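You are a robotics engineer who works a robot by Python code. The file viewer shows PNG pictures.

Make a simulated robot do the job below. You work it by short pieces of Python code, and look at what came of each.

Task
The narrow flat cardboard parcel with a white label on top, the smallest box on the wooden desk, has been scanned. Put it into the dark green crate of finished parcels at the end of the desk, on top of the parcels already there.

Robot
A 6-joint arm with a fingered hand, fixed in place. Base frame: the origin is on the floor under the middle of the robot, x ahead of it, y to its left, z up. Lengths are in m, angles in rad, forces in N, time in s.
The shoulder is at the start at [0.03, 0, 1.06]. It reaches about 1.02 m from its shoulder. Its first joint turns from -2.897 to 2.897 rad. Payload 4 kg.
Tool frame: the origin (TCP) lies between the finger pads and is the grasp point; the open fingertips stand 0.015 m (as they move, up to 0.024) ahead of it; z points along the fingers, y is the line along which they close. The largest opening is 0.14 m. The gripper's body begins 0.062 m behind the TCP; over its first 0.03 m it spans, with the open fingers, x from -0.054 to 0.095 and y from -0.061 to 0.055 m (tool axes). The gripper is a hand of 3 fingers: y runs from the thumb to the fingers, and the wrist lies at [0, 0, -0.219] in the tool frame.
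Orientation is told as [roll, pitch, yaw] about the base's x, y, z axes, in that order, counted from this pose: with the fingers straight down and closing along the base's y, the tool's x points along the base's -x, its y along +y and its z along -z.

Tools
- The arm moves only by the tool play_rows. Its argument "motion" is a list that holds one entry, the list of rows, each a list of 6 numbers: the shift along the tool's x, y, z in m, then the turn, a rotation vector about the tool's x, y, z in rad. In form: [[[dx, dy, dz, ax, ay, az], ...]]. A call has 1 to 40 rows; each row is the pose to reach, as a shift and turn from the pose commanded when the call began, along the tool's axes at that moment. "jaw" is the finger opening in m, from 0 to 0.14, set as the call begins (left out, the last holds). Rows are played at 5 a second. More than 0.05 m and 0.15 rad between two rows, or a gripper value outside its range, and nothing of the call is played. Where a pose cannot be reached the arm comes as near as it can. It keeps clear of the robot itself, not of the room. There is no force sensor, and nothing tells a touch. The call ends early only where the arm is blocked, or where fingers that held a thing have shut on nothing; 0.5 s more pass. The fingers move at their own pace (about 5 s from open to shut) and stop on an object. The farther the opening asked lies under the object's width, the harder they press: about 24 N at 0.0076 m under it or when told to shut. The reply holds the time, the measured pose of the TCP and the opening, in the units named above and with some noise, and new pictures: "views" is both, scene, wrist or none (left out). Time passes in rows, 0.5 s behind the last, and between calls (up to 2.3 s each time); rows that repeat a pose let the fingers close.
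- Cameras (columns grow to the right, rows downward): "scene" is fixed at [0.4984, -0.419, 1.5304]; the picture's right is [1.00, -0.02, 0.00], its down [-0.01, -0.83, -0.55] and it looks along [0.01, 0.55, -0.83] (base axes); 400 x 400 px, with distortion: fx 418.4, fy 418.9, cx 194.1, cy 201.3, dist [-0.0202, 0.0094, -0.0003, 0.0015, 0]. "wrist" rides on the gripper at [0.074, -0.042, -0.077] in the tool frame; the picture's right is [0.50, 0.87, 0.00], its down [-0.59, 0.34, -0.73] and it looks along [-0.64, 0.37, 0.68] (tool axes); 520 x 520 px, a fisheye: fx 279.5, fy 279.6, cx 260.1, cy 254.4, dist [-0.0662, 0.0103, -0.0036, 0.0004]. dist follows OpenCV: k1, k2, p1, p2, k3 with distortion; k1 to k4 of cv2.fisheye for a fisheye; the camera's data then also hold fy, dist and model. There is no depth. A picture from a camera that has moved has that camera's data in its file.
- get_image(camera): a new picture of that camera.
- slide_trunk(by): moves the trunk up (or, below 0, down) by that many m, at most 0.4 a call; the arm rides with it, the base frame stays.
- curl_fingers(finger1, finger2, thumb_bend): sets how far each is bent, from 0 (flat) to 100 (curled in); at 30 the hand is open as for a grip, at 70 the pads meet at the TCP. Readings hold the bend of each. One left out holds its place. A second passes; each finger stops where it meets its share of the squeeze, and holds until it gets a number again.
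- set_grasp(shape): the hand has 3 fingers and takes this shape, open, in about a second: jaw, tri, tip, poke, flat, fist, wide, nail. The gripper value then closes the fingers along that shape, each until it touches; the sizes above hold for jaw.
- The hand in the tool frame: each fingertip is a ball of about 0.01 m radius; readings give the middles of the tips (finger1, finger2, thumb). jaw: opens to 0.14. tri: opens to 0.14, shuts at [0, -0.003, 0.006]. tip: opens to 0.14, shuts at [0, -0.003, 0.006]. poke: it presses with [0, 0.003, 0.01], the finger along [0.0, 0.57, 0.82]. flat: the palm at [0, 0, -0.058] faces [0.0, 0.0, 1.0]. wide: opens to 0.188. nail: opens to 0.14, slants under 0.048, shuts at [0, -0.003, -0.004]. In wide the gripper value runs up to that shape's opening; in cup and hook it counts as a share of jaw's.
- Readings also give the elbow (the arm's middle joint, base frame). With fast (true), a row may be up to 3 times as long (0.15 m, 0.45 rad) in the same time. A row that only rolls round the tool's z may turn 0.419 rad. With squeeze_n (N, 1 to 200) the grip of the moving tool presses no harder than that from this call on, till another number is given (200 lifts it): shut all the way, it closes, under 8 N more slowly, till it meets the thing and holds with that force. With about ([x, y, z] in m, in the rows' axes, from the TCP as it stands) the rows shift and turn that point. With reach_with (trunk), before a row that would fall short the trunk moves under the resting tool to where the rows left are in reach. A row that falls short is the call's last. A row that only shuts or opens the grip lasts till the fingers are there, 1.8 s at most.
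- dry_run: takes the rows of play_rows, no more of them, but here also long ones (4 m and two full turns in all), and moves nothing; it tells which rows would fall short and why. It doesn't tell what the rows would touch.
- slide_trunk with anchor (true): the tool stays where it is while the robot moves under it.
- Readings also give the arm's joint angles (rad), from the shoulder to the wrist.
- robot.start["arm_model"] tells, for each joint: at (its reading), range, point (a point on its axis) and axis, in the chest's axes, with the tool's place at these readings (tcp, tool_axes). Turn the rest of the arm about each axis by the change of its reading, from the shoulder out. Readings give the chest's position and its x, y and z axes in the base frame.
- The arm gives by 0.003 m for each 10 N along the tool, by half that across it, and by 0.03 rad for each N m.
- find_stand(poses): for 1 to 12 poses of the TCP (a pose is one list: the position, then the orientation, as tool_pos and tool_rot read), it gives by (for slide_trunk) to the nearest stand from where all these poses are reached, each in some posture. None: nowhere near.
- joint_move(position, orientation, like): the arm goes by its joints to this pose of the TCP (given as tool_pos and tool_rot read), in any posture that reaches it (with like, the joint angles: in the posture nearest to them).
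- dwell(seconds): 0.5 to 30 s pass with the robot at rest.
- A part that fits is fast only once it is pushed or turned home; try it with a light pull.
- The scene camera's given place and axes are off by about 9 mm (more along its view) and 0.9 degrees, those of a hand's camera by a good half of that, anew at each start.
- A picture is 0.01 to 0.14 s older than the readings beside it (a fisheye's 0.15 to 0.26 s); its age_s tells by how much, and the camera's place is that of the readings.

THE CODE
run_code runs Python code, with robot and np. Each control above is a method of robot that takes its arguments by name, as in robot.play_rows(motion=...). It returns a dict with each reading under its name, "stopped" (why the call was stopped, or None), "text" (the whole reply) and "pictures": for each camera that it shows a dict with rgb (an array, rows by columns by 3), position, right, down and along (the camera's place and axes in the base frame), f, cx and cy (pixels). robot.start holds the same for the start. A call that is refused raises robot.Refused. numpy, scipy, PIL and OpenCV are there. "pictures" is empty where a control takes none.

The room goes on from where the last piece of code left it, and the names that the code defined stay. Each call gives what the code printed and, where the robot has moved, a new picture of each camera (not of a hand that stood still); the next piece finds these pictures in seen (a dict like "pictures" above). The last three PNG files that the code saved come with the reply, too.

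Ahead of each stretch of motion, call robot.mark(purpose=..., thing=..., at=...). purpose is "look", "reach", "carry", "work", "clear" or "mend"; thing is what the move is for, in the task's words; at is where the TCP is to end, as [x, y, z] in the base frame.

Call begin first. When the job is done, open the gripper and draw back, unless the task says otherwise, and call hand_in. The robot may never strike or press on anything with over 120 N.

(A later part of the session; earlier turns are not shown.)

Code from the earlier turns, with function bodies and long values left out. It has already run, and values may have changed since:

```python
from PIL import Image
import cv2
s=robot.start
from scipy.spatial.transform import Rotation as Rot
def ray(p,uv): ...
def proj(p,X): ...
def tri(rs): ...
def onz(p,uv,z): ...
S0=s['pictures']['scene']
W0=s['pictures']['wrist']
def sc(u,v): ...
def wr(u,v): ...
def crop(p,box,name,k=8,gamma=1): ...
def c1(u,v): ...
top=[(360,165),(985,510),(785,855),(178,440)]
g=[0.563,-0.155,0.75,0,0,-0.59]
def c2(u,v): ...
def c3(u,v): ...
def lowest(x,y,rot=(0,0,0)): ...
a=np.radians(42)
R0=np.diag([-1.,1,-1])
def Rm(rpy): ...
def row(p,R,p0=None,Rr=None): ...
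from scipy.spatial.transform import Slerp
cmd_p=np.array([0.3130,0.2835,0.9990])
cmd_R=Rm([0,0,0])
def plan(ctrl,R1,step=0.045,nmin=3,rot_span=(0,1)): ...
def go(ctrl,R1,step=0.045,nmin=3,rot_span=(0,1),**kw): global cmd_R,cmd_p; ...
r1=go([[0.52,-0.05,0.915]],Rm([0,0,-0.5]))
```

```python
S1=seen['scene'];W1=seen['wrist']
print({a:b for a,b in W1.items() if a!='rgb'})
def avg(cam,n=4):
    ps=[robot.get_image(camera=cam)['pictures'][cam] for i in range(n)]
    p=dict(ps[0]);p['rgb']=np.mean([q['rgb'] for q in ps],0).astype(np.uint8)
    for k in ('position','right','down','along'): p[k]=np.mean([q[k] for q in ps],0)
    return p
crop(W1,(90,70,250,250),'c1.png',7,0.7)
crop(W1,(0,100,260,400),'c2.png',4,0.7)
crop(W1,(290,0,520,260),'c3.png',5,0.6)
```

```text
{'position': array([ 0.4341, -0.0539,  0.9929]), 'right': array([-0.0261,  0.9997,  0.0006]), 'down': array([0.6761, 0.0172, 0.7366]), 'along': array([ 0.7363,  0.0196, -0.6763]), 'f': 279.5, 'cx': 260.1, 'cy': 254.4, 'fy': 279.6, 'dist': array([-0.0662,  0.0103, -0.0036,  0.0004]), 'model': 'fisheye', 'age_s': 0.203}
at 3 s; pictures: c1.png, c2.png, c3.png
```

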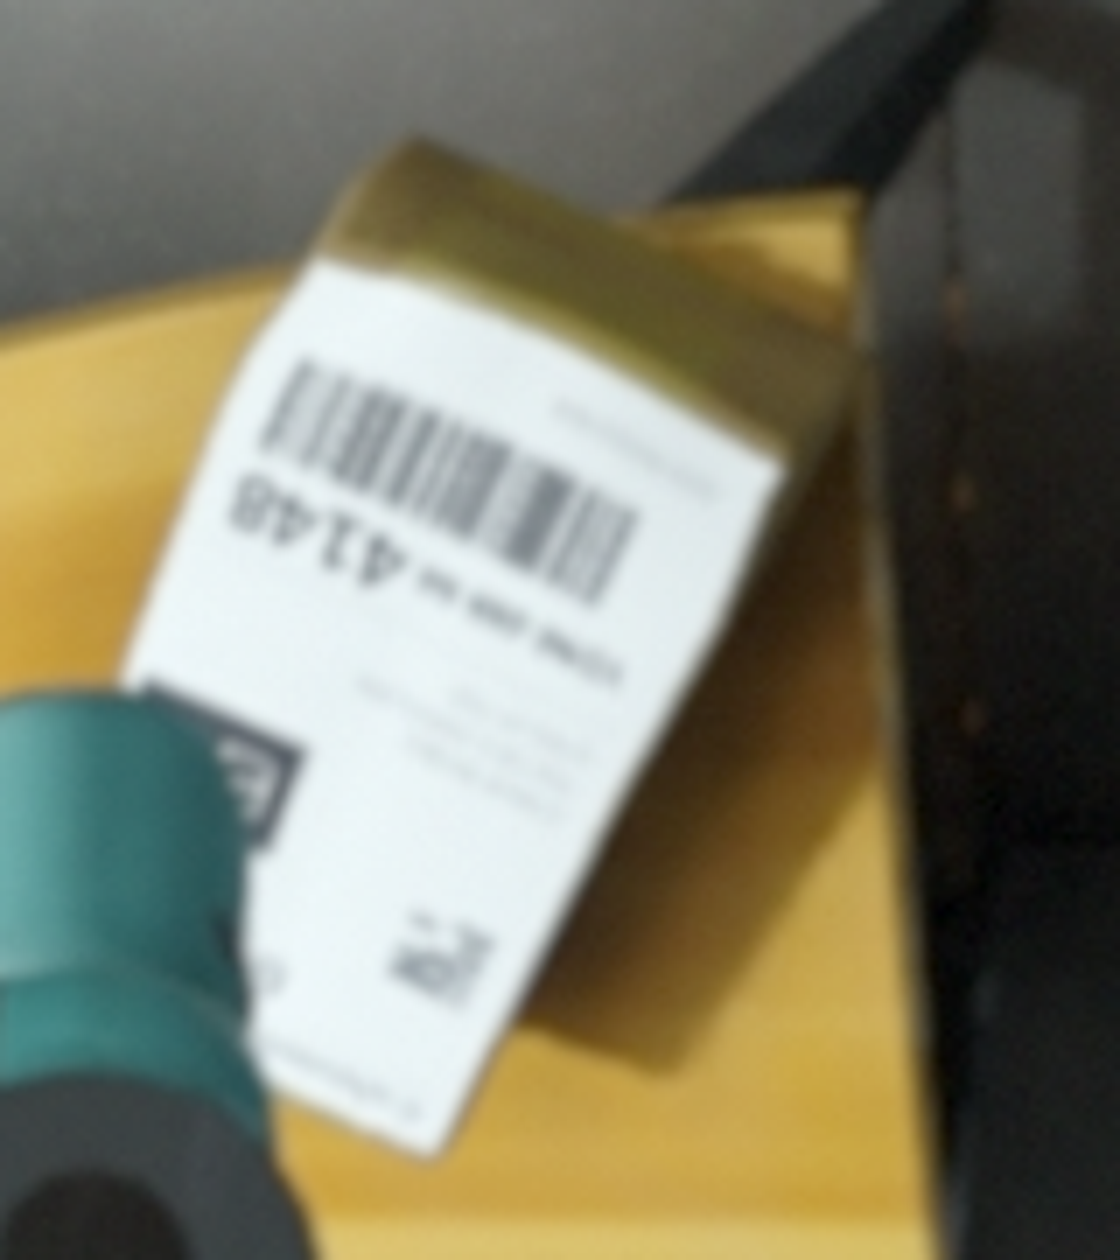

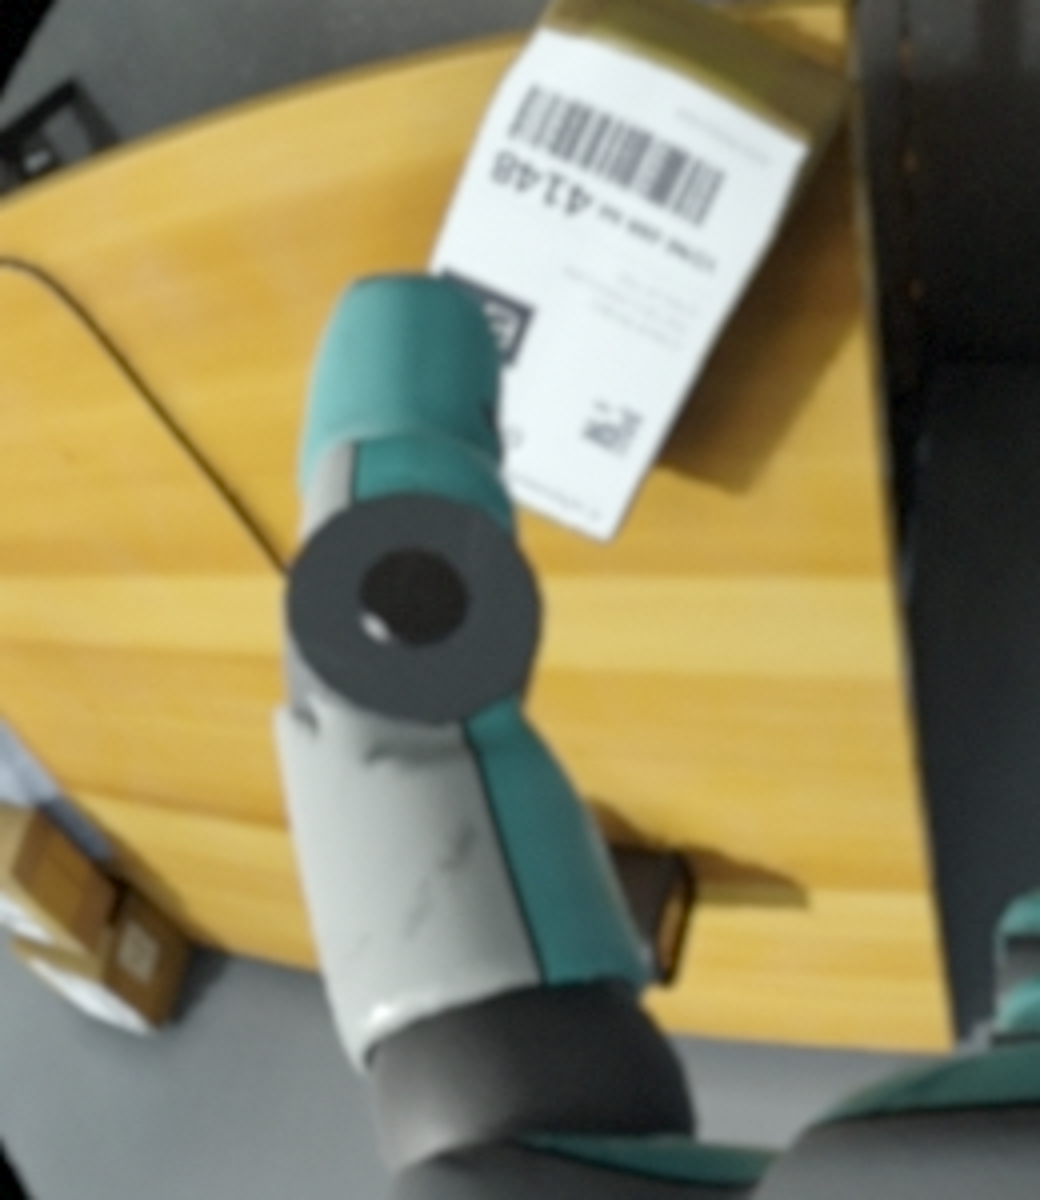

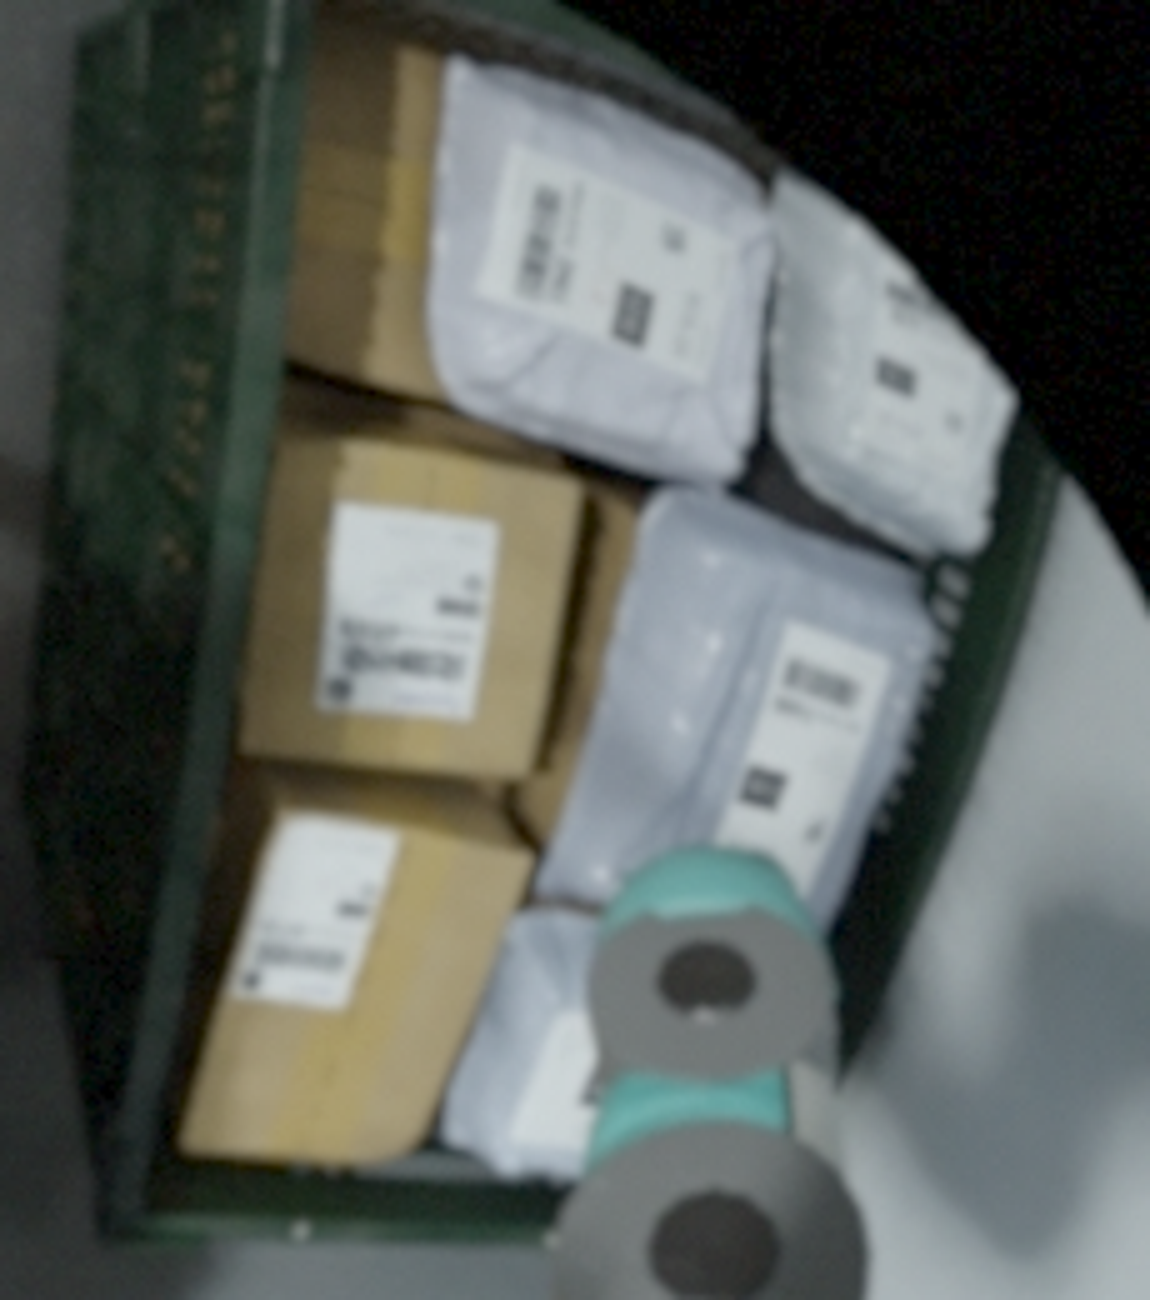

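```python
from scipy.optimize import least_squares
def cf(x0,y0,k): return lambda u,v:(x0+(u+.5)/k-.5,y0+(v+.5)/k-.5)
sp=cf(170,260,10);scr=cf(110,120,5);w0=cf(0,0,3);w1p=cf(90,70,7);w1c=cf(290,0,5)
cams={'S':S0,'W0':W0,'W1':W1}
obs={
'Asq':{'S':scr(282,251),'W0':w0(858,383),'W1':w1c(897,377)},
'Bsq':{'S':scr(315,447),'W0':w0(674,324),'W1':w1c(633,316)},
'Csq':{'S':scr(652,267),'W0':w0(708,588),'W1':w1c(763,787)},
'Dsq':{'S':scr(950,306),'W0':w0(599,707)},
'Esq':{'S':scr(684,605),'W0':w0(489,481),'W1':w1c(340,690)},
'Fsq':{'S':scr(949,617),'W0':w0(421,605),'W1':w1c(251,980)},
'El1':{'S':scr(518,516),'W0':w0(588,414),'W1':w1c(498,521)},
'El2':{'S':scr(682,506),'W0':w0(556,508),'W1':w1c(470,719)},
'El3':{'S':scr(702,618),'W0':w0(477,487),'W1':w1c(318,711)},
'El4':{'S':scr(529,631),'W0':w0(506,390),'W1':w1c(334,503)},
'Bqr':{'S':scr(244,428),'W0':w0(717,286),'W1':w1c(673,238)},
'Bbar':{'S':scr(283,516),'W0':w0(630,279),'W1':w1c(537,243)},
'Aqr':{'S':scr(293,197),'W0':w0(900,415),'W1':w1c(954,421)},
'Abar':{'S':scr(212,238),'W0':w0(902,343)},
'Cqr':{'S':scr(673,212),'W0':w0(743,620),'W1':w1c(815,831)},
'spot2':{'S':scr(1186,510),'W0':w0(428,732),'W1':w1c(301,1229)},
'spot1':{'S':scr(1131,280),'W0':w0(567,784)},
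'crFL':{'S':scr(129,90),'W0':w0(1066,372)},
'crFR':{'S':scr(1100,88),'W0':w0(692,832)},
'crNL':{'S':scr(68,682),'W0':w0(538,102)},
'desk':{'S':sp(247,230),'W0':w0(64,396),'W1':w1p(858,205)},
'L1':{'S':sp(362,168),'W1':w1p(783,465)},
'L2':{'S':sp(975,510),'W1':w1p(432,1160)},
'L4':{'S':sp(180,440),'W1':w1p(315,258)},
'q1':{'S':sp(558,515),'W1':w1p(308,745)},
'q2':{'S':sp(482,635),'W1':w1p(145,680)},
'q3':{'S':sp(657,570),'W1':w1p(263,855)},
'b1':{'S':sp(397,247),'W1':w1p(640,512)},
'b2':{'S':sp(247,462),'W1':w1p(300,357)},
}
def tipw(r,i): return np.array(r['tool_pos'])+Rm(r['tool_rot'])@np.array(r['fingertips'][i])
known=[('S',tipw(s,2),sc(302,245)),('S',tipw(s,1),sc(430,127)),('S',tipw(r1,2),(188.7,257.5))]
for c,X,uv in known: print(proj(S0,X),uv)
def adj(p,x):
    q=dict(p);M=np.array([p['right'],p['down'],p['along']]).T
    d=x[:6] if p['model']!='fisheye' else x[6:12]
    q['position']=p['position']+M@d[:3];M=M@Rot.from_rotvec(d[3:]).as_matrix()
    q['right'],q['down'],q['along']=M.T;return q
def ba(show=True):
    names=list(obs)
    X0=np.array([tri([ray(cams[c],uv) for c,uv in obs[n].items()])[0] for n in names])
    sig=np.r_[[.005,.005,.009],[.009]*3,[.003,.003,.005],[.005]*3]
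    def res(x):
        cs={k:adj(p,x) for k,p in cams.items()};r=[x[:12]/sig]
        for i,n in enumerate(names):
            for c,uv in obs[n].items(): r.append((proj(cs[c],x[12+3*i:15+3*i])-uv)/0.6)
        for c,X,uv in known: r.append((proj(cs[c],X)-uv)/1.0)
        return np.concatenate(r)
    o=least_squares(res,np.r_[np.zeros(12),X0.ravel()],loss='soft_l1',x_scale=0.01)
    cov=np.linalg.inv(o.jac.T@o.jac);sd=np.sqrt(np.diag(cov))
    print(o.x[:12],np.sqrt(np.mean(o.fun**2)))
    P={n:o.x[12+3*i:15+3*i] for i,n in enumerate(names)}
    if show:
        for i,n in enumerate(names): print(n,P[n],sd[12+3*i:15+3*i])
    return o.x[:12],P
xa,P=ba()
crop(S1,(160,170,290,290),'c1.png',8)
```

```text
[91.2578 84.9056] (100.33333333333333, 81.33333333333333)
[132.3995  45.2612] (143.0, 42.0)
[180.9575 258.7051] (188.7, 257.5)
[-0.0065  0.004   0.0028  0.0008 -0.0106 -0.0149  0.0031 -0.0021 -0.011
  0.0035 -0.0103 -0.0061] 0.5058985170105177
Asq [0.4002 0.3929 0.4804] [0.0036 0.0047 0.0058]
Bsq [0.4263 0.25   0.4744] [0.0033 0.0041 0.0056]
Csq [0.6347 0.3858 0.4727] [0.0044 0.0053 0.0055]
Dsq [0.818  0.353  0.4764] [0.0053 0.0058 0.0061]
Esq [0.6436 0.1638 0.4375] [0.0042 0.0045 0.0059]
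Fsq [0.7916 0.1427 0.4619] [0.0048 0.0049 0.0059]
El1 [0.5458 0.2231 0.4371] [0.0039 0.0044 0.0059]
El2 [0.6475 0.2326 0.4343] [0.0044 0.0048 0.0058]
El3 [0.6544 0.155  0.4385] [0.0043 0.0046 0.006 ]
El4 [0.5531 0.1466 0.4361] [0.0038 0.0042 0.006 ]
Bqr [0.3832 0.2633 0.4751] [0.0032 0.004  0.0057]
Bbar [0.4081 0.2036 0.4711] [0.0031 0.0038 0.0056]
Aqr [0.406  0.4348 0.4817] [0.0038 0.0049 0.0058]
Abar [0.3548 0.4034 0.478 ] [0.0037 0.0049 0.007 ]
Cqr [0.6506 0.4297 0.4736] [0.0046 0.0056 0.0055]
spot2 [0.9272 0.1939 0.4952] [0.0055 0.0056 0.0059]
spot1 [0.9264 0.3589 0.4954] [0.0057 0.0062 0.0061]
crFL [0.2966 0.5127 0.4972] [0.0037 0.0061 0.008 ]
crFR [0.935  0.5159 0.4939] [0.0063 0.007  0.007 ]
crNL [0.2979 0.0819 0.4998] [0.0025 0.0031 0.0058]
desk [ 0.4914 -0.0967  0.7402] [0.002  0.0029 0.005 ]
L1 [ 0.5132 -0.0999  0.785 ] [0.0019 0.0028 0.0045]
L2 [ 0.6227 -0.1678  0.7906] [0.0025 0.0031 0.0043]
L4 [ 0.4785 -0.1547  0.7876] [0.0018 0.0026 0.0044]
q1 [ 0.5471 -0.169   0.7893] [0.0021 0.0028 0.0043]
q2 [ 0.533  -0.1912  0.791 ] [0.002  0.0028 0.0043]
q3 [ 0.5637 -0.1799  0.791 ] [0.0022 0.0029 0.0043]
b1 [ 0.5179 -0.1175  0.7872] [0.002  0.0028 0.0046]
b2 [ 0.4911 -0.1588  0.788 ] [0.0018 0.0027 0.0044]
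at 3 s; pictures: c1.png
```

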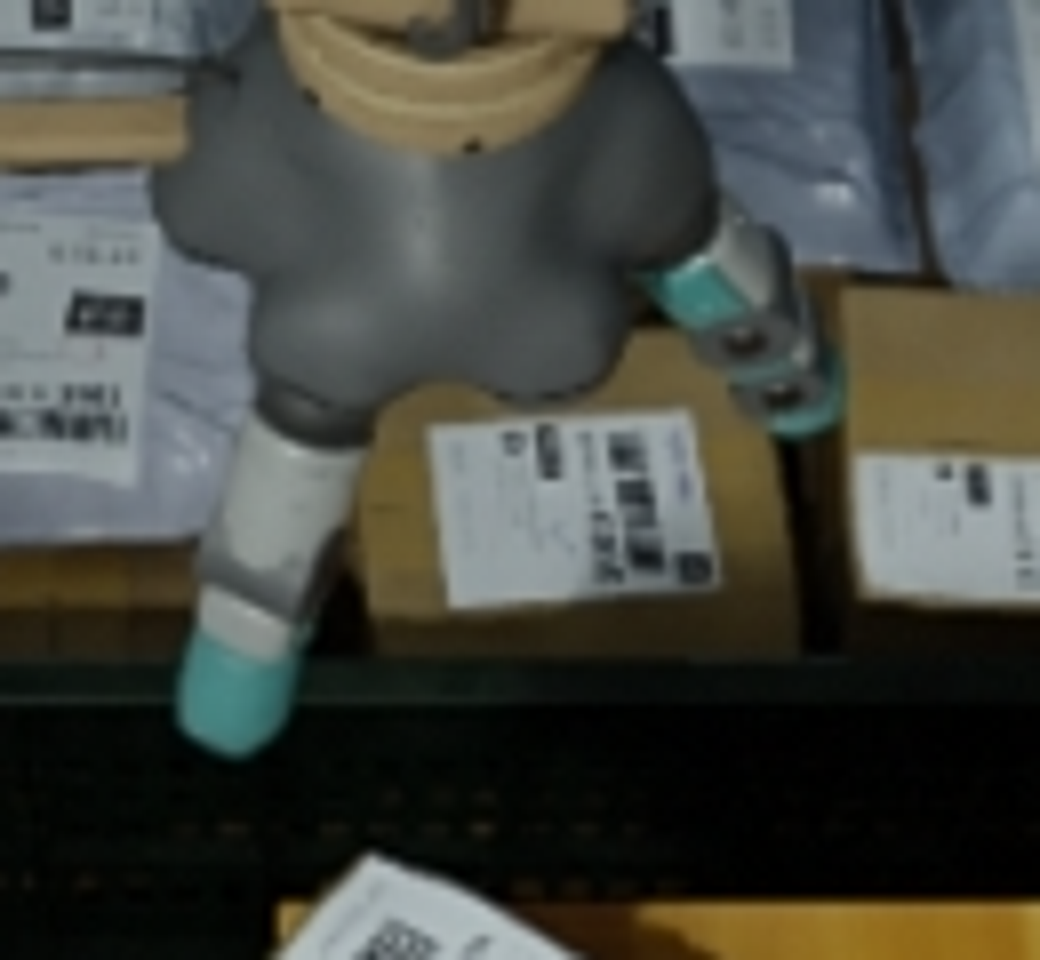

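```python
s1=cf(160,170,8)
known[2]=('S',tipw(r1,2),s1(235,706));known.append(('S',tipw(r1,1),s1(797,392)))
xa,P=ba(False)
zt=np.mean([P[k][2] for k in('q1','q2','q3','b1','b2','L2')]);zd=P['desk'][2];print(zt,zd)
Sa=adj(S0,xa);W1a=adj(W1,xa)
T=np.array([onz(Sa,sp(*t),zt) for t in top]);print(T,T.mean(0))
print('bottom scene',onz(Sa,sp(138,510),zd),onz(Sa,sp(765,900),zd))
print('bottom wrist',onz(W1a,w1p(415,130),zd),onz(W1a,w1p(868,350),zd))
print('top wrist',[onz(W1a,w1p(*t),zt) for t in [(440,1165),(600,860),(720,630),(240,370),(120,670),(480,280),(700,395),(270,1090)]])
```

```text
[-0.0068  0.004   0.0037  0.0005 -0.0113 -0.0135  0.0025 -0.0022 -0.0118
  0.0046 -0.0108 -0.006 ] 0.5164522588342639
0.7904922976910722 0.7413659518184738
[[ 0.5112 -0.102   0.7905]
 [ 0.6226 -0.1685  0.7905]
 [ 0.5825 -0.2293  0.7905]
 [ 0.4775 -0.1556  0.7905]] [ 0.5485 -0.1638  0.7905]
bottom scene [ 0.469  -0.1518  0.7414] [ 0.5844 -0.2246  0.7414]
bottom wrist [ 0.4717 -0.16    0.7414] [ 0.5129 -0.0973  0.7414]
top wrist [array([ 0.6235, -0.1676,  0.7905]), array([ 0.5667, -0.13  ,  0.7905]), array([ 0.5324, -0.1092,  0.7905]), array([ 0.4899, -0.1671,  0.7905]), array([ 0.5306, -0.1961,  0.7905]), array([ 0.4829, -0.1336,  0.7905]), array([ 0.5005, -0.1085,  0.7905]), array([ 0.6074, -0.1937,  0.7905])]
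at 3 s; pictures: none, as the robot has not moved
```

```python
yaw=np.radians(-34)
r2=go([[0.557,-0.148,0.895],[0.557,-0.148,0.832]],Rm([0,0,yaw]),step=0.035)
W2=robot.get_image(camera='wrist')['pictures']['wrist'];S2=robot.get_image(camera='scene')['pictures']['scene']
crop(W2,(130,0,380,270),'c1.png',4,0.8)
crop(S2,(160,210,310,360),'c2.png',8,0.8)
crop(W2,(340,0,520,270),'c3.png',4,0.6)
```

```text
clock: 4.7
tool_pos: [0.5585, -0.1503, 0.8308]
tool_rot: [0.0, 0.0, -0.594]
width: 0.1401
shape: jaw
bend: [30.0, 30.0, 30.0]
fingertips: [[0.0698, 0.0403, 0.0055], [-0.0699, 0.0397, 0.0062], [-0.0001, -0.0798, 0.0057]]
joint angles: [0.278, 0.764, 0.0, 2.513, 0.0, 1.571, -1.255]
elbow: [0.2738, -0.0701, 1.3243]
joints allow a turn about the tool's z of: [4.189, -1.745]
trunk travel left (down, up): [-0.059, 0.531]
chest position: [0.0002, 0.0018, 1.0586]
chest axes: [[1.0, 0.0, -0.0003], [0.0, 1.0, 0.0001], [0.0003, -0.0001, 1.0]] None
at 5 s; pictures: scene, wrist, c1.png, c2.png, c3.png
```

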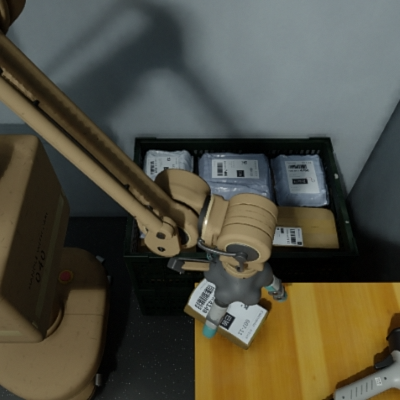

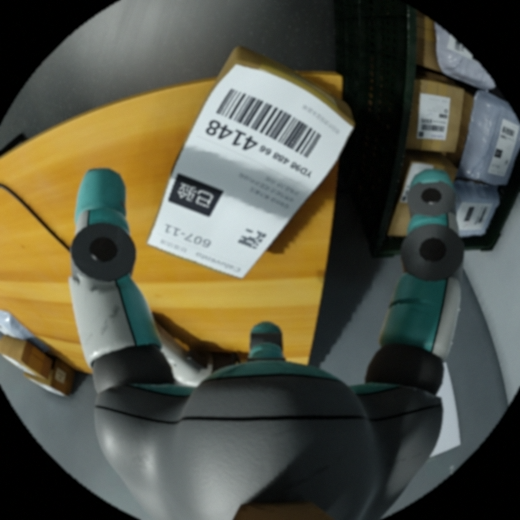

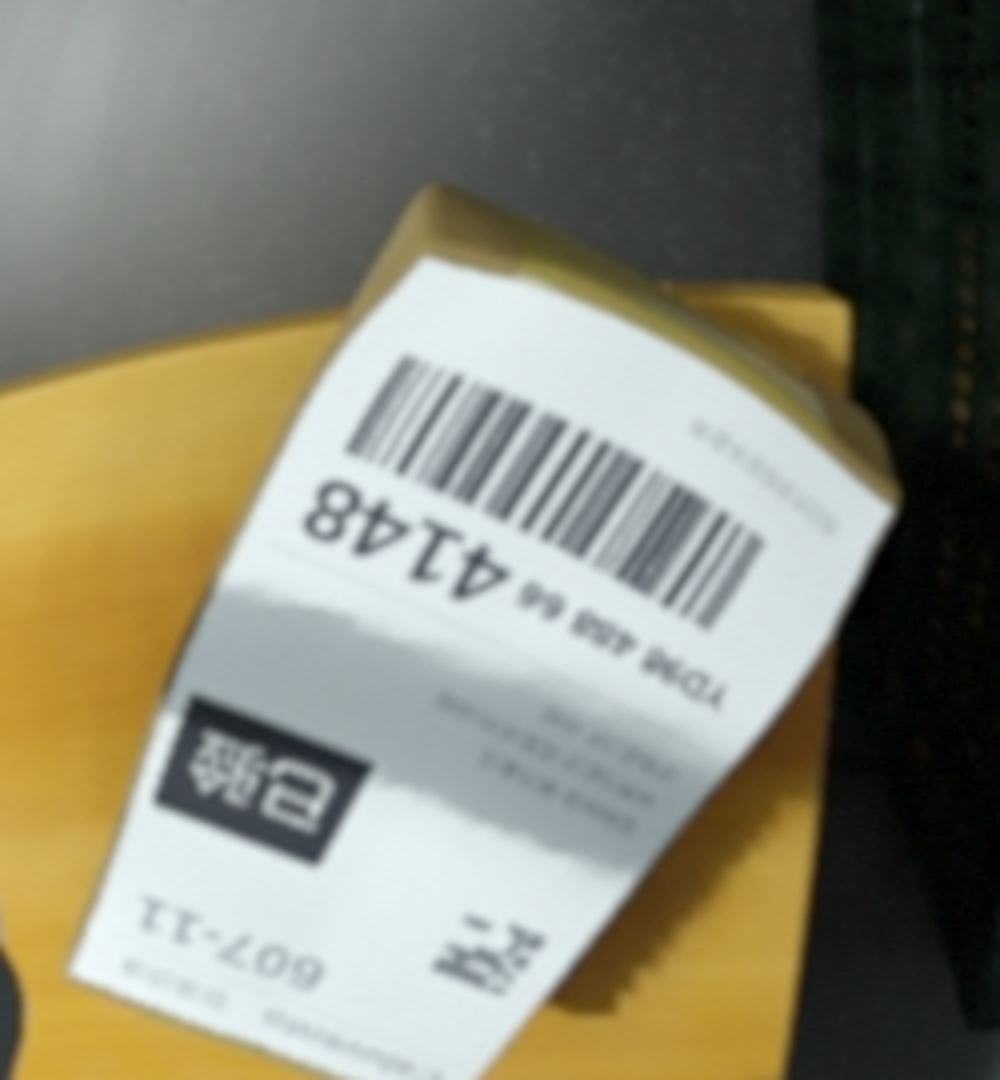

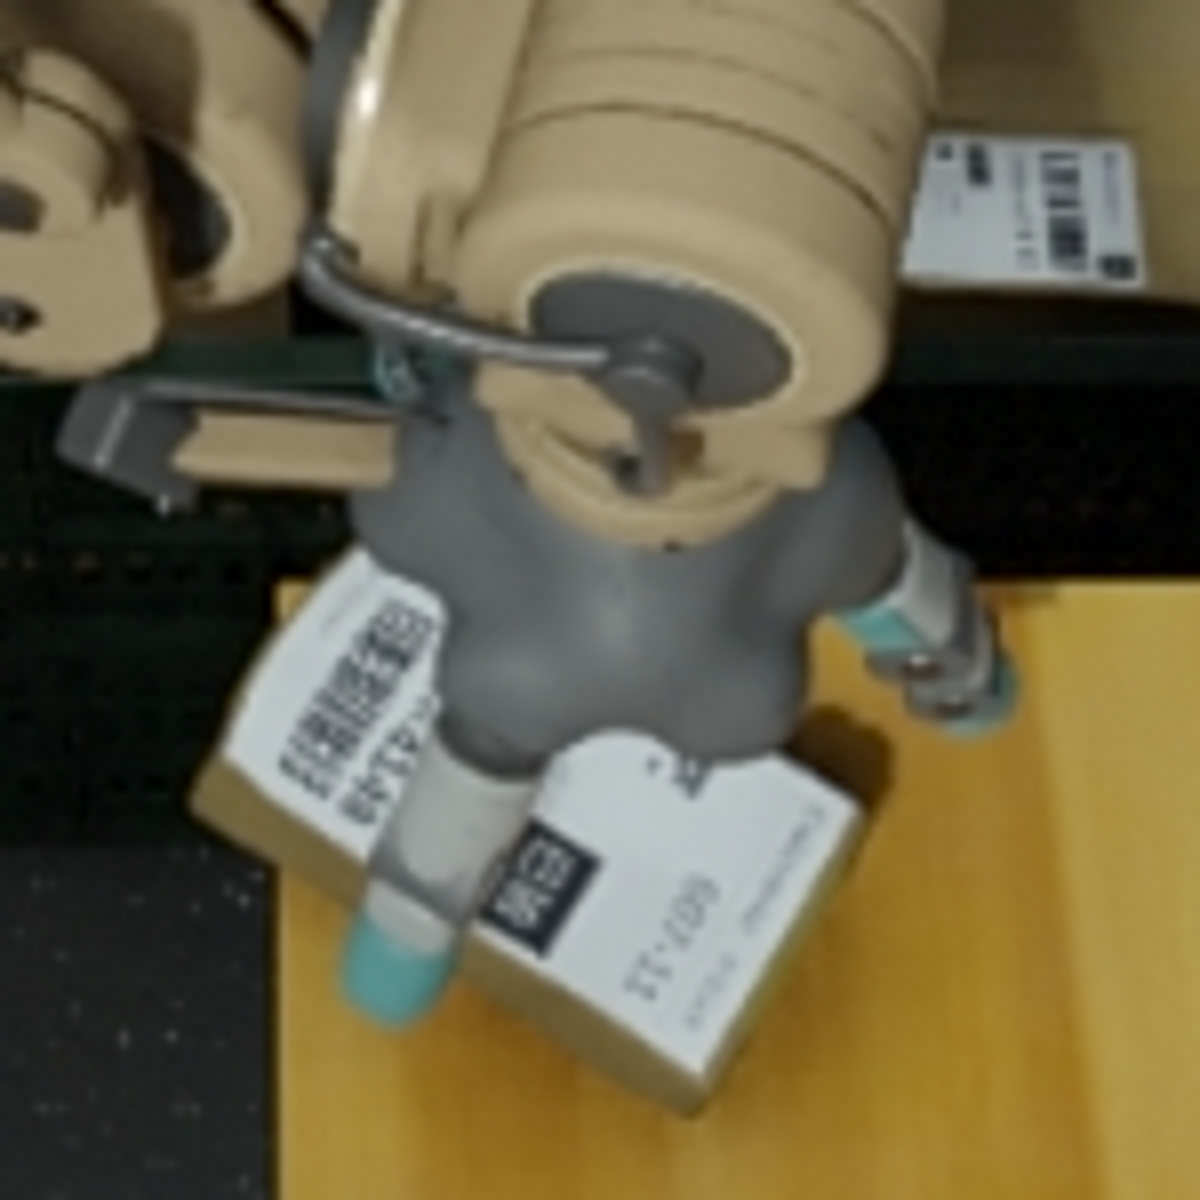

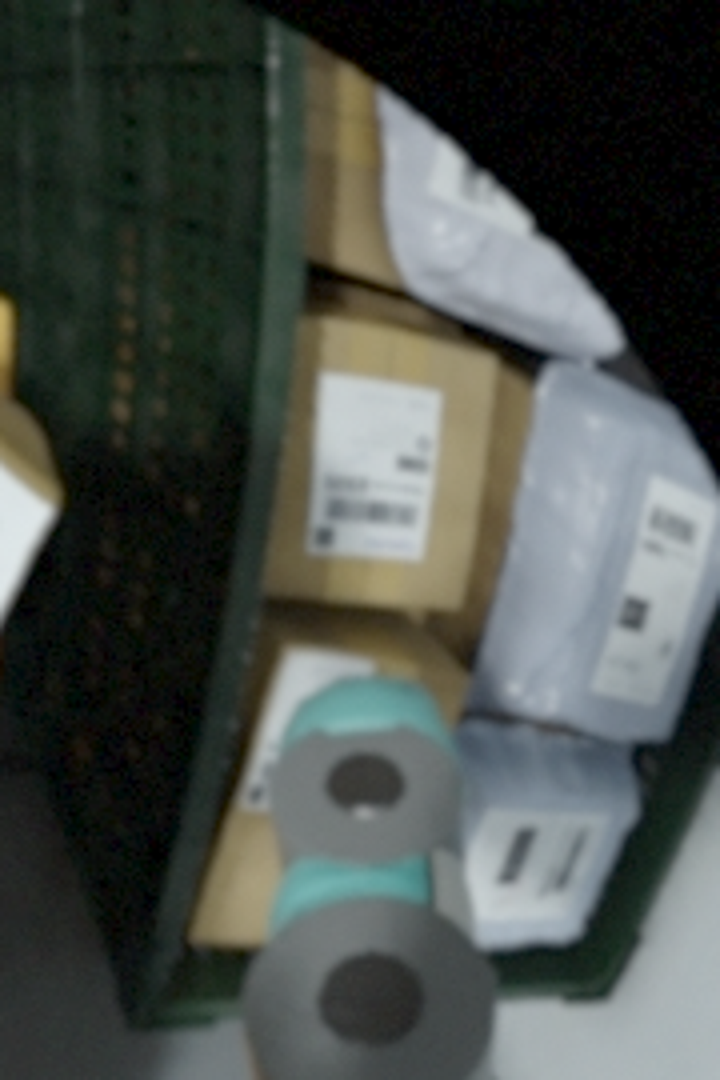

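```python
w2p=cf(130,0,4);w2c=cf(340,0,4);s2=cf(160,210,8)
cams['W2']=W2
for k,uv in {'desk':w2p(850,300),'L1':w2p(897,510),'L2':(241.5,277.5),'L4':w2p(425,256),'q1':w2p(374,764),'q2':w2p(192,693),'q3':w2p(320,868),'b1':w2p(767,540),'b2':w2p(402,353),
 'Esq':w2c(324,538),'El1':w2c(442,391),'El2':w2c(421,561),'El3':w2c(307,554),'El4':w2c(319,372),'Csq':w2c(633,614),'Cqr':w2c(665,650),'Dsq':w2c(517,856),'Fsq':w2c(258,795)}.items(): obs[k]['W2']=uv
obs['q4']={'S':sp(580,700),'W2':w2p(152,803)}
obs['L3']={'S':sp(778,848),'W2':w2p(70,973)}
obs['b3']={'W1':w1p(597,608),'W2':w2p(712,632)}
obs['b4']={'W1':w1p(255,445),'W2':w2p(343,450)}
known+= [('S',tipw(r2,2),s2(393,978)),('S',tipw(r2,1),s2(972,692))]
xa,P=ba()
zt=np.mean([P[k][2] for k in('q1','q2','q3','q4','b3','b4','L2','L3')]);zd=P['desk'][2];print(zt,zd)
Sa=adj(S0,xa);W1a=adj(W1,xa);W2a=adj(W2,xa)
tp=np.array(r2['tool_pos']);tR=Rm(r2['tool_rot'])
tl=lambda X:tR.T@(X-tp)
for nm,c in(('adj',W2a),('raw',W2)):
  print(nm)
  for t in [(66,978),(125,790),(165,680),(210,590),(310,375),(530,262),(700,335),(820,410),(830,640),(700,805),(560,980),(447,1114),(280,1072)]:
    print(t,tl(onz(c,w2p(*t),zt)))
print('bottom',[tl(x) for x in (onz(Sa,sp(138,510),zd),onz(Sa,sp(765,900),zd),onz(W1a,w1p(415,130),zd),onz(W1a,w1p(868,350),zd),onz(W2a,w2p(430,182),zd))])
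for i in range(3): print(proj(W2,tipw(r2,i)),proj(W2a,tipw(r2,i)))
print(tl(W2['position']))
```

```text
[-0.0014  0.0043  0.0053  0.0003 -0.019  -0.0103  0.0007 -0.0007 -0.0118
  0.0126 -0.0082 -0.0066] 0.5654172018854979
Asq [0.3951 0.3878 0.4859] [0.0029 0.003  0.0047]
Bsq [0.4212 0.2462 0.4793] [0.0026 0.0024 0.0043]
Csq [0.6282 0.3817 0.4747] [0.0033 0.0031 0.0041]
Dsq [0.81   0.3493 0.4769] [0.0037 0.0034 0.0043]
Esq [0.637  0.1608 0.44  ] [0.0029 0.0026 0.0042]
Fsq [0.7839 0.1403 0.4638] [0.0033 0.0028 0.0043]
El1 [0.5396 0.2196 0.4417] [0.0028 0.0026 0.0041]
El2 [0.6406 0.2293 0.4378] [0.0031 0.0028 0.0042]
El3 [0.6477 0.1521 0.4405] [0.003  0.0026 0.0043]
El4 [0.5471 0.1436 0.4395] [0.0027 0.0024 0.0042]
Bqr [0.3784 0.2593 0.4805] [0.0025 0.0024 0.0044]
Bbar [0.4032 0.2001 0.4762] [0.0024 0.0022 0.0043]
Aqr [0.4008 0.4293 0.4873] [0.003  0.0032 0.0047]
Abar [0.3499 0.398  0.4839] [0.003  0.0032 0.006 ]
Cqr [0.6445 0.4254 0.4753] [0.0035 0.0033 0.0042]
spot2 [0.9194 0.1912 0.4952] [0.0039 0.0032 0.0047]
spot1 [0.9185 0.3554 0.4945] [0.0043 0.0037 0.005 ]
crFL [0.2922 0.5058 0.5041] [0.0029 0.0044 0.0067]
crFR [0.9269 0.5116 0.4925] [0.0049 0.0045 0.0063]
crNL [0.2942 0.0791 0.5059] [0.002  0.002  0.0044]
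desk [ 0.4893 -0.097   0.7443] [0.0014 0.0017 0.0042]
L1 [ 0.5111 -0.1015  0.7878] [0.0012 0.0016 0.003 ]
L2 [ 0.6196 -0.1689  0.7909] [0.0016 0.0017 0.0032]
L4 [ 0.4769 -0.156   0.7904] [0.0011 0.0014 0.0032]
q1 [ 0.5447 -0.1701  0.7917] [0.0013 0.0015 0.0032]
q2 [ 0.5303 -0.1922  0.7929] [0.0012 0.0015 0.0033]
q3 [ 0.5611 -0.1805  0.7929] [0.0014 0.0016 0.0033]
b1 [ 0.515  -0.1187  0.7904] [0.0012 0.0015 0.0031]
b2 [ 0.4887 -0.1597  0.7911] [0.0011 0.0015 0.0032]
q4 [ 0.5474 -0.203   0.7921] [0.0013 0.0015 0.0033]
L3 [ 0.5799 -0.2284  0.7914] [0.0014 0.0016 0.0032]
b3 [ 0.5272 -0.1255  0.7918] [0.0013 0.0016 0.0032]
b4 [ 0.4997 -0.1675  0.7924] [0.0012 0.0015 0.0035]
0.7920110889141536 0.7442704615319544
adj
(66, 978) [-0.0624 -0.0532  0.0388]
(125, 790) [-0.02   -0.0543  0.0388]
(165, 680) [-0.0002 -0.0548  0.0388]
(210, 590) [ 0.0148 -0.0541  0.0388]
(310, 375) [ 0.0459 -0.0549  0.0388]
(530, 262) [ 0.0693 -0.0402  0.0388]
(700, 335) [ 0.0716 -0.02    0.0388]
(820, 410) [ 0.0718 -0.0036  0.0388]
(830, 640) [0.0475 0.0162 0.0388]
(700, 805) [0.0171 0.0172 0.0388]
(560, 980) [-0.0215  0.0182  0.0388]
(447, 1114) [-0.0602  0.0183  0.0388]
(280, 1072) [-0.0652 -0.0121  0.0388]
raw
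(66, 978) [-0.0634 -0.0468  0.0388]
(125, 790) [-0.0232 -0.048   0.0388]
(165, 680) [-0.0045 -0.0485  0.0388]
(210, 590) [ 0.0097 -0.0478  0.0388]
(310, 375) [ 0.0391 -0.0486  0.0388]
(530, 262) [ 0.0611 -0.0348  0.0388]
(700, 335) [ 0.0632 -0.0158  0.0388]
(820, 410) [ 0.0635 -0.0002  0.0388]
(830, 640) [0.0404 0.0188 0.0388]
(700, 805) [0.0115 0.0199 0.0388]
(560, 980) [-0.0254  0.021   0.0388]
(447, 1114) [-0.0625  0.0212  0.0388]
(280, 1072) [-0.0668 -0.0078  0.0388]
bottom [array([ 0.0738, -0.053 ,  0.0865]), array([-0.0618, -0.0488,  0.0865]), array([ 0.0672, -0.0576,  0.0865]), array([0.0684, 0.0167, 0.0865]), array([ 0.0695, -0.0572,  0.0865])]
[435.3576 177.4936] [422.5187 189.1146]
[259.3966 331.3244] [260.1416 331.2419]
[ 87.4796 177.3735] [102.7943 187.4527]
[ 0.0734 -0.043  -0.078 ]
at 5 s; pictures: none, as the robot has not moved
```

```python
yaw=np.radians(-33)
tg=cmd_p+cmd_R@np.array([0.001,-0.0015,0.053])
robot.mark(purpose='reach',thing='narrow flat cardboard parcel',at=[float(v) for v in tg])
r3=go([tg],Rm([0,0,yaw]),step=0.02)
r4=robot.play_rows(motion=[[[0]*6]],jaw=0.0,squeeze_n=16)
print(r4['text'])
```

```text
clock: 5.8
tool_pos: [0.5571, -0.1496, 0.7798]
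tool_rot: [0.0, -0.001, -0.578]
width: 0.1401
shape: jaw
bend: [30.0, 30.0, 30.0]
fingertips: [[0.0698, 0.0403, 0.0055], [-0.0699, 0.0397, 0.0062], [-0.0001, -0.0798, 0.0057]]
joint angles: [0.278, 0.883, 0.0, 2.627, 0.0, 1.569, -1.271]
elbow: [0.3016, -0.0786, 1.2919]
joints allow a turn about the tool's z of: [4.189, -1.745]
trunk travel left (down, up): [-0.059, 0.531]
chest position: [0.0002, 0.0018, 1.0586]
chest axes: [[1.0, 0.0, -0.0003], [0.0, 1.0, 0.0001], [0.0003, -0.0001, 1.0]] None
clock: 8.9
tool_pos: [0.5572, -0.1496, 0.7798]
tool_rot: [0.002, -0.001, -0.578]
width: 0.0933
shape: jaw
bend: [48.0, 48.0, 39.0]
fingertips: [[0.0428, 0.0251, 0.0059], [-0.0426, 0.024, 0.0049], [0.0005, -0.0652, 0.0046]]
joint angles: [0.278, 0.883, 0.0, 2.627, 0.002, 1.569, -1.271]
elbow: [0.3016, -0.0786, 1.2919]
joints allow a turn about the tool's z of: [4.189, -1.745]
trunk travel left (down, up): [-0.059, 0.531]
chest position: [0.0003, 0.0019, 1.0586]
chest axes: [[1.0, 0.0, -0.0004], [0.0, 1.0, 0.0], [0.0004, 0.0, 1.0]]
at 9 s; pictures: scene, wrist
```

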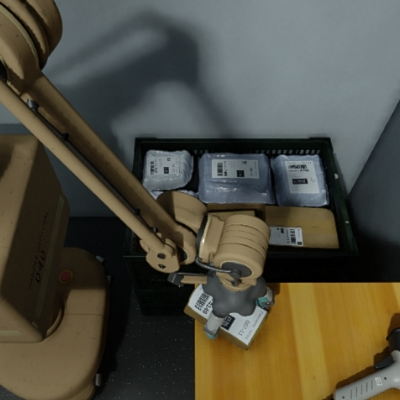

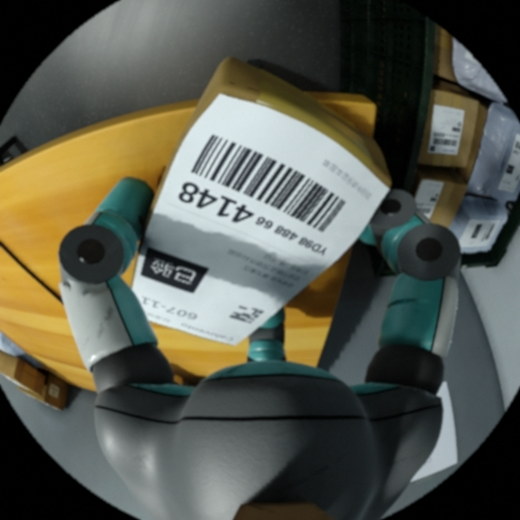

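```python
W4=seen['wrist']
def ortho(p,z,x0=0.26,x1=0.76,y0=0.05,y1=0.55,res=0.0005):
    xs=np.arange(x0,x1,res);ys=np.arange(y1,y0,-res);X,Y=np.meshgrid(xs,ys)
    D=np.stack([X,Y,np.full_like(X,z)],-1)-p['position']
    v=np.stack([D@p['right'],D@p['down'],D@p['along']],-1)
    if p['model']=='fisheye':
        r=np.hypot(v[...,0],v[...,1]);t=np.arctan2(r,v[...,2]);k=p['dist'];td=t*(1+k[0]*t**2+k[1]*t**4+k[2]*t**6+k[3]*t**8)
        u=p['cx']+p['f']*td*v[...,0]/r;w=p['cy']+p['fy']*td*v[...,1]/r
    else:
        K=np.array([[p['f'],0,p['cx']],[0,p['fy'],p['cy']],[0,0,1.]])
        q=cv2.projectPoints(v.reshape(-1,3),np.zeros(3),np.zeros(3),K,np.array(p['dist']))[0].reshape(*X.shape,2);u,w=q[...,0],q[...,1]
    im=cv2.remap((255*(p['rgb']/255.)**0.7).astype(np.uint8),u.astype('f4'),w.astype('f4'),cv2.INTER_CUBIC)
    px=lambda x,y:(int((x-x0)/res),int((y1-y)/res))
    for g in np.arange(0.1,0.8,0.05):
        cv2.line(im,px(g,y0),px(g,y1),(90,90,0),1);cv2.line(im,px(x0,g),px(x1,g),(90,90,0),1)
        cv2.putText(im,'%.2f'%g,px(g,y0+0.005),0,0.5,(255,255,0));cv2.putText(im,'%.2f'%g,px(x0,g),0,0.5,(255,255,0))
    for r in (0.535,0.6): cv2.circle(im,px(0.03,0.002),int(r/res),(255,0,0),1)
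    return im
Image.fromarray(ortho(Sa,0.48)).save('c1.png');Image.fromarray(ortho(adj(W0,xa),0.48)).save('c2.png');Image.fromarray(ortho(W1a,0.48)).save('c3.png')
```

```text
at 9 s; pictures: c1.png, c2.png, c3.png
```

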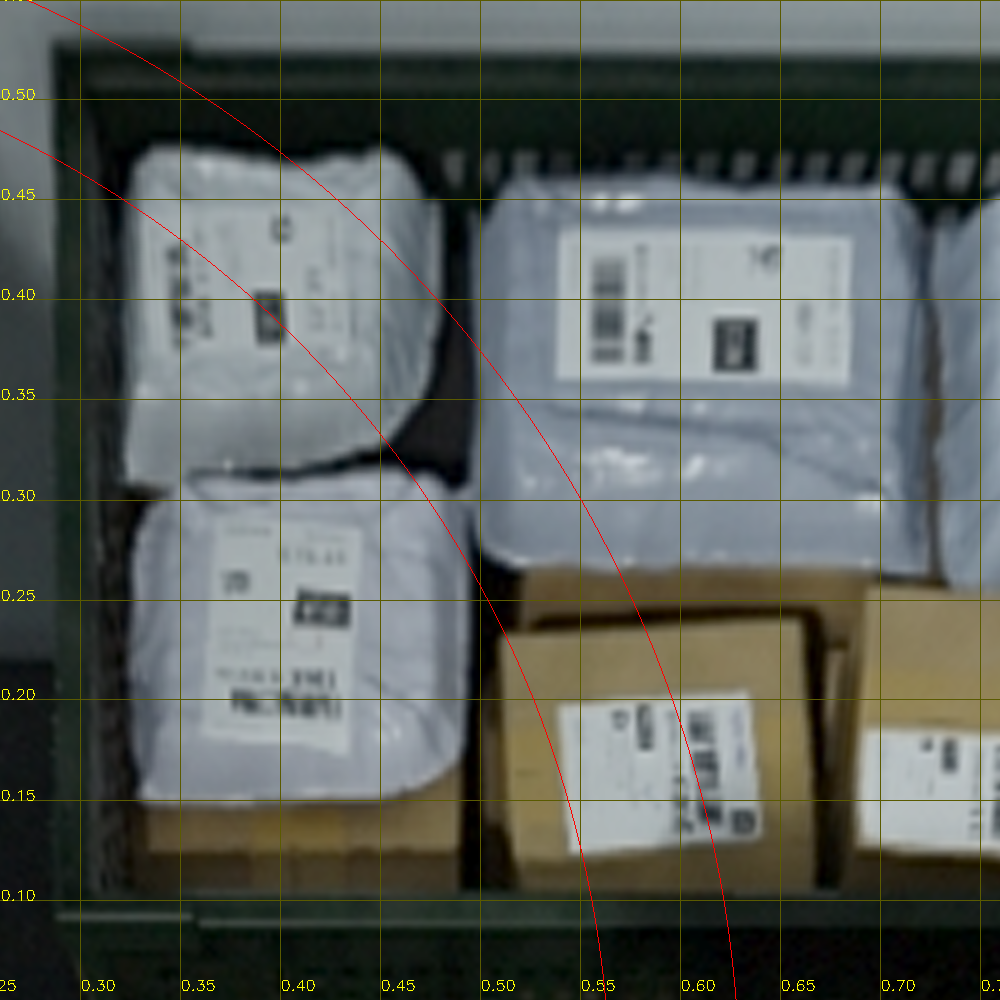

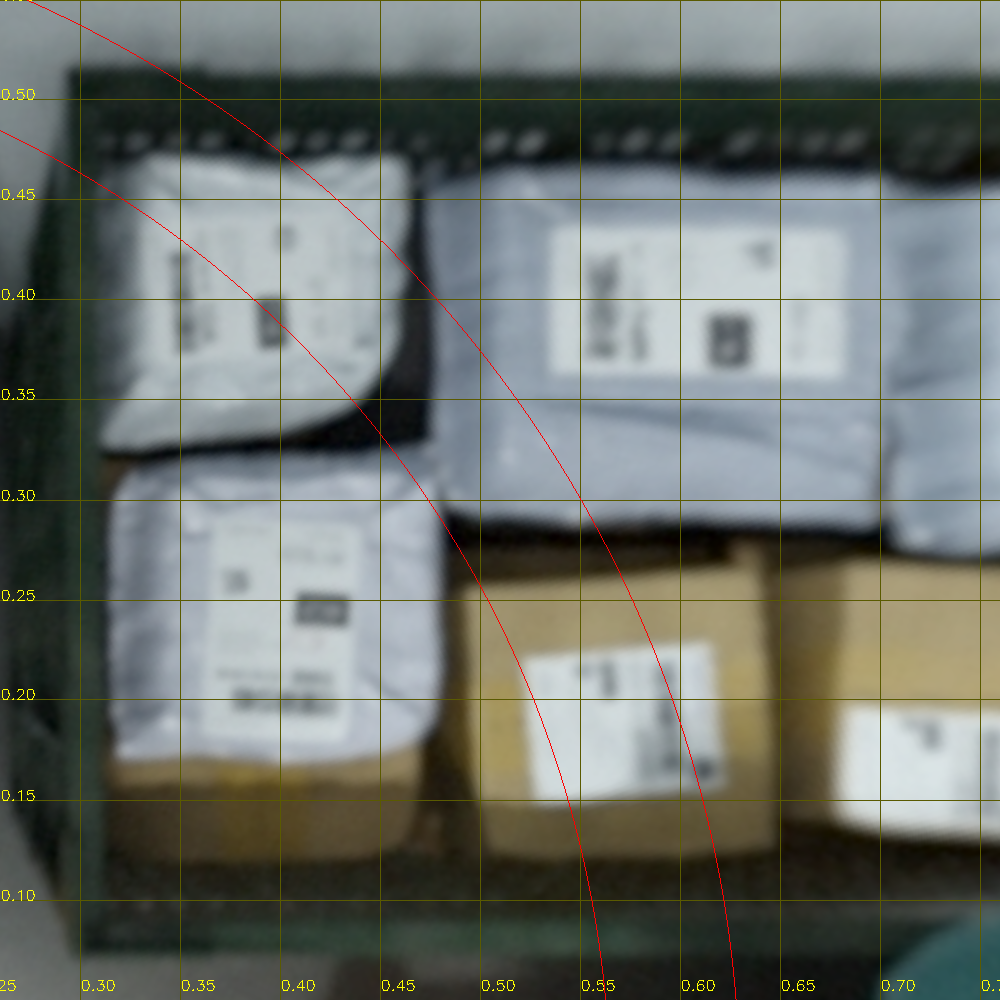

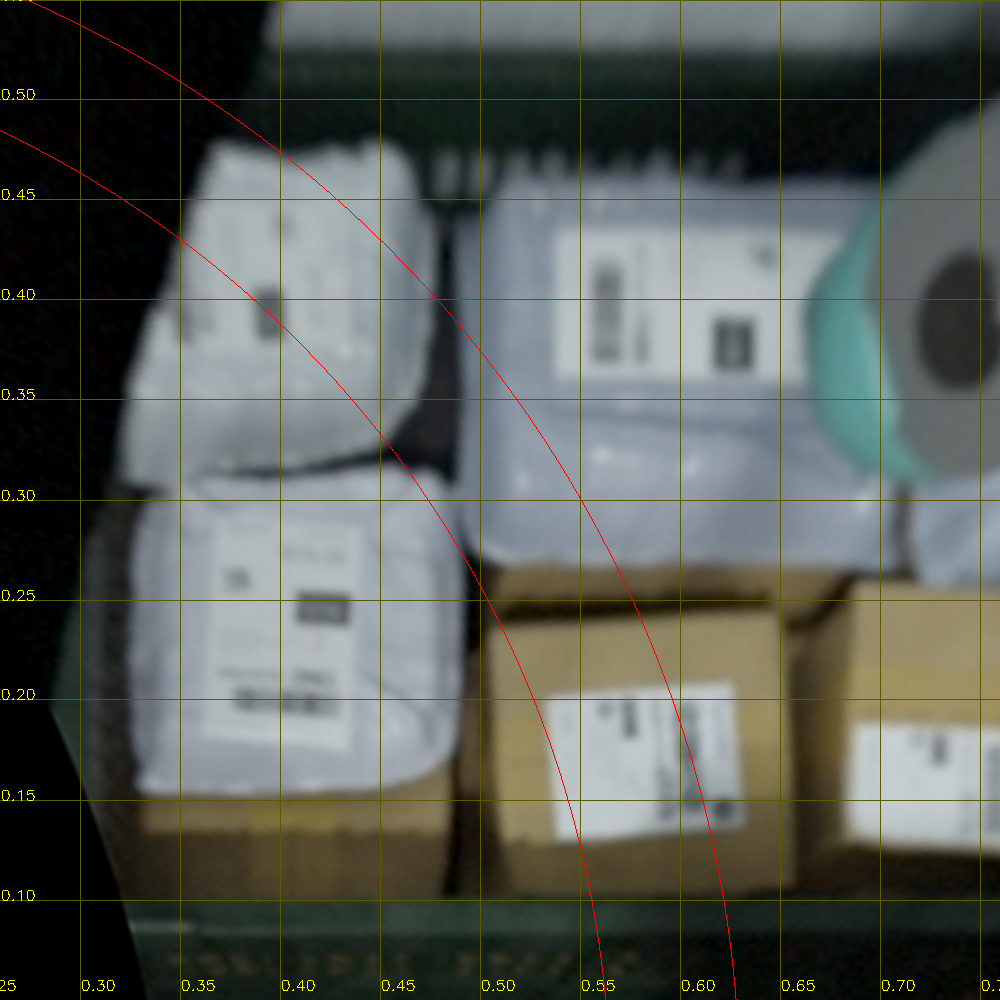

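```python
Image.fromarray(ortho(Sa,0.44)).save('c1.png');Image.fromarray(ortho(adj(W0,xa),0.44)).save('c2.png');Image.fromarray(ortho(W1a,0.44)).save('c3.png')
Rp=Rm([0,0,np.radians(92)])
ctrl=[cmd_p+[0,0,0.12],[0.58,0.10,0.88],[0.538,0.198,0.80],[0.538,0.198,0.61]]
rows,pts=plan(ctrl,Rp,0.04,rot_span=(0.04,1));print(len(rows),pts,cmd_p)
print(robot.dry_run(motion=[rows])['text'])
for x in (0.528,0.532,0.536,0.54,0.55):
    print(x,np.hypot(x-0.03,0.196),robot.dry_run(motion=[[rows[8],rows[16],rows[-1],row([x,0.198,0.53],Rp)]])['text'][:130])
```

```text
24 [[ 0.5553 -0.1486  0.7816]
 [ 0.5554 -0.148   0.7892]
 [ 0.5557 -0.145   0.8015]
 [ 0.5564 -0.1368  0.817 ]
 [ 0.5575 -0.1209  0.8328]
 [ 0.5589 -0.0966  0.8457]
 [ 0.56   -0.0678  0.8535]
 [ 0.5607 -0.0381  0.8563]
 [ 0.5608 -0.0082  0.8551]
 [ 0.5604  0.0213  0.8505]
 [ 0.5593  0.0501  0.8425]
 [ 0.5577  0.0777  0.8313]
 [ 0.5555  0.1037  0.8166]
 [ 0.5528  0.1273  0.7985]
 [ 0.5498  0.148   0.7771]
 [ 0.5467  0.1651  0.7528]
 [ 0.5438  0.1783  0.7262]
 [ 0.5414  0.1878  0.6979]
 [ 0.5396  0.1934  0.6713]
 [ 0.5387  0.1962  0.6492]
 [ 0.5382  0.1975  0.632 ]
 [ 0.538   0.1979  0.6197]
 [ 0.538   0.198   0.6123]
 [ 0.538   0.198   0.61  ]] [ 0.5553 -0.1487  0.779 ]
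every row is in reach
fingertips at the last pose, as now bent (base frame): [[0.514, 0.153, 0.605], [0.511, 0.239, 0.605], [0.603, 0.199, 0.605]]
0.528 0.5351822119614963 would fall short: row 4 (row 4: joint 2, 3 at its end (1 is at the shoulder); short by 0.021 m and 0.0 rad; the last pose is in re
0.532 0.5389062998332828 would fall short: row 4 (row 4: joint 2, 3 at its end (1 is at the shoulder); short by 0.021 m and 0.0 rad; the last pose is in re
0.536 0.5426343151699863 would fall short: row 4 (row 4: joint 2, 3 at its end (1 is at the shoulder); short by 0.022 m and 0.0 rad; the last pose is in re
0.54 0.5463661775769068 would fall short: row 4 (row 4: joint 2, 3 at its end (1 is at the shoulder); short by 0.023 m and 0.0 rad; the last pose is in re
0.55 0.5557121557065312 would fall short: row 4 (row 4: joint 2 at its end (1 is at the shoulder); short by 0.025 m and 0.0 rad; the last pose is in reach
at 9 s; pictures: scene, wrist, c1.png, c2.png, c3.png
```

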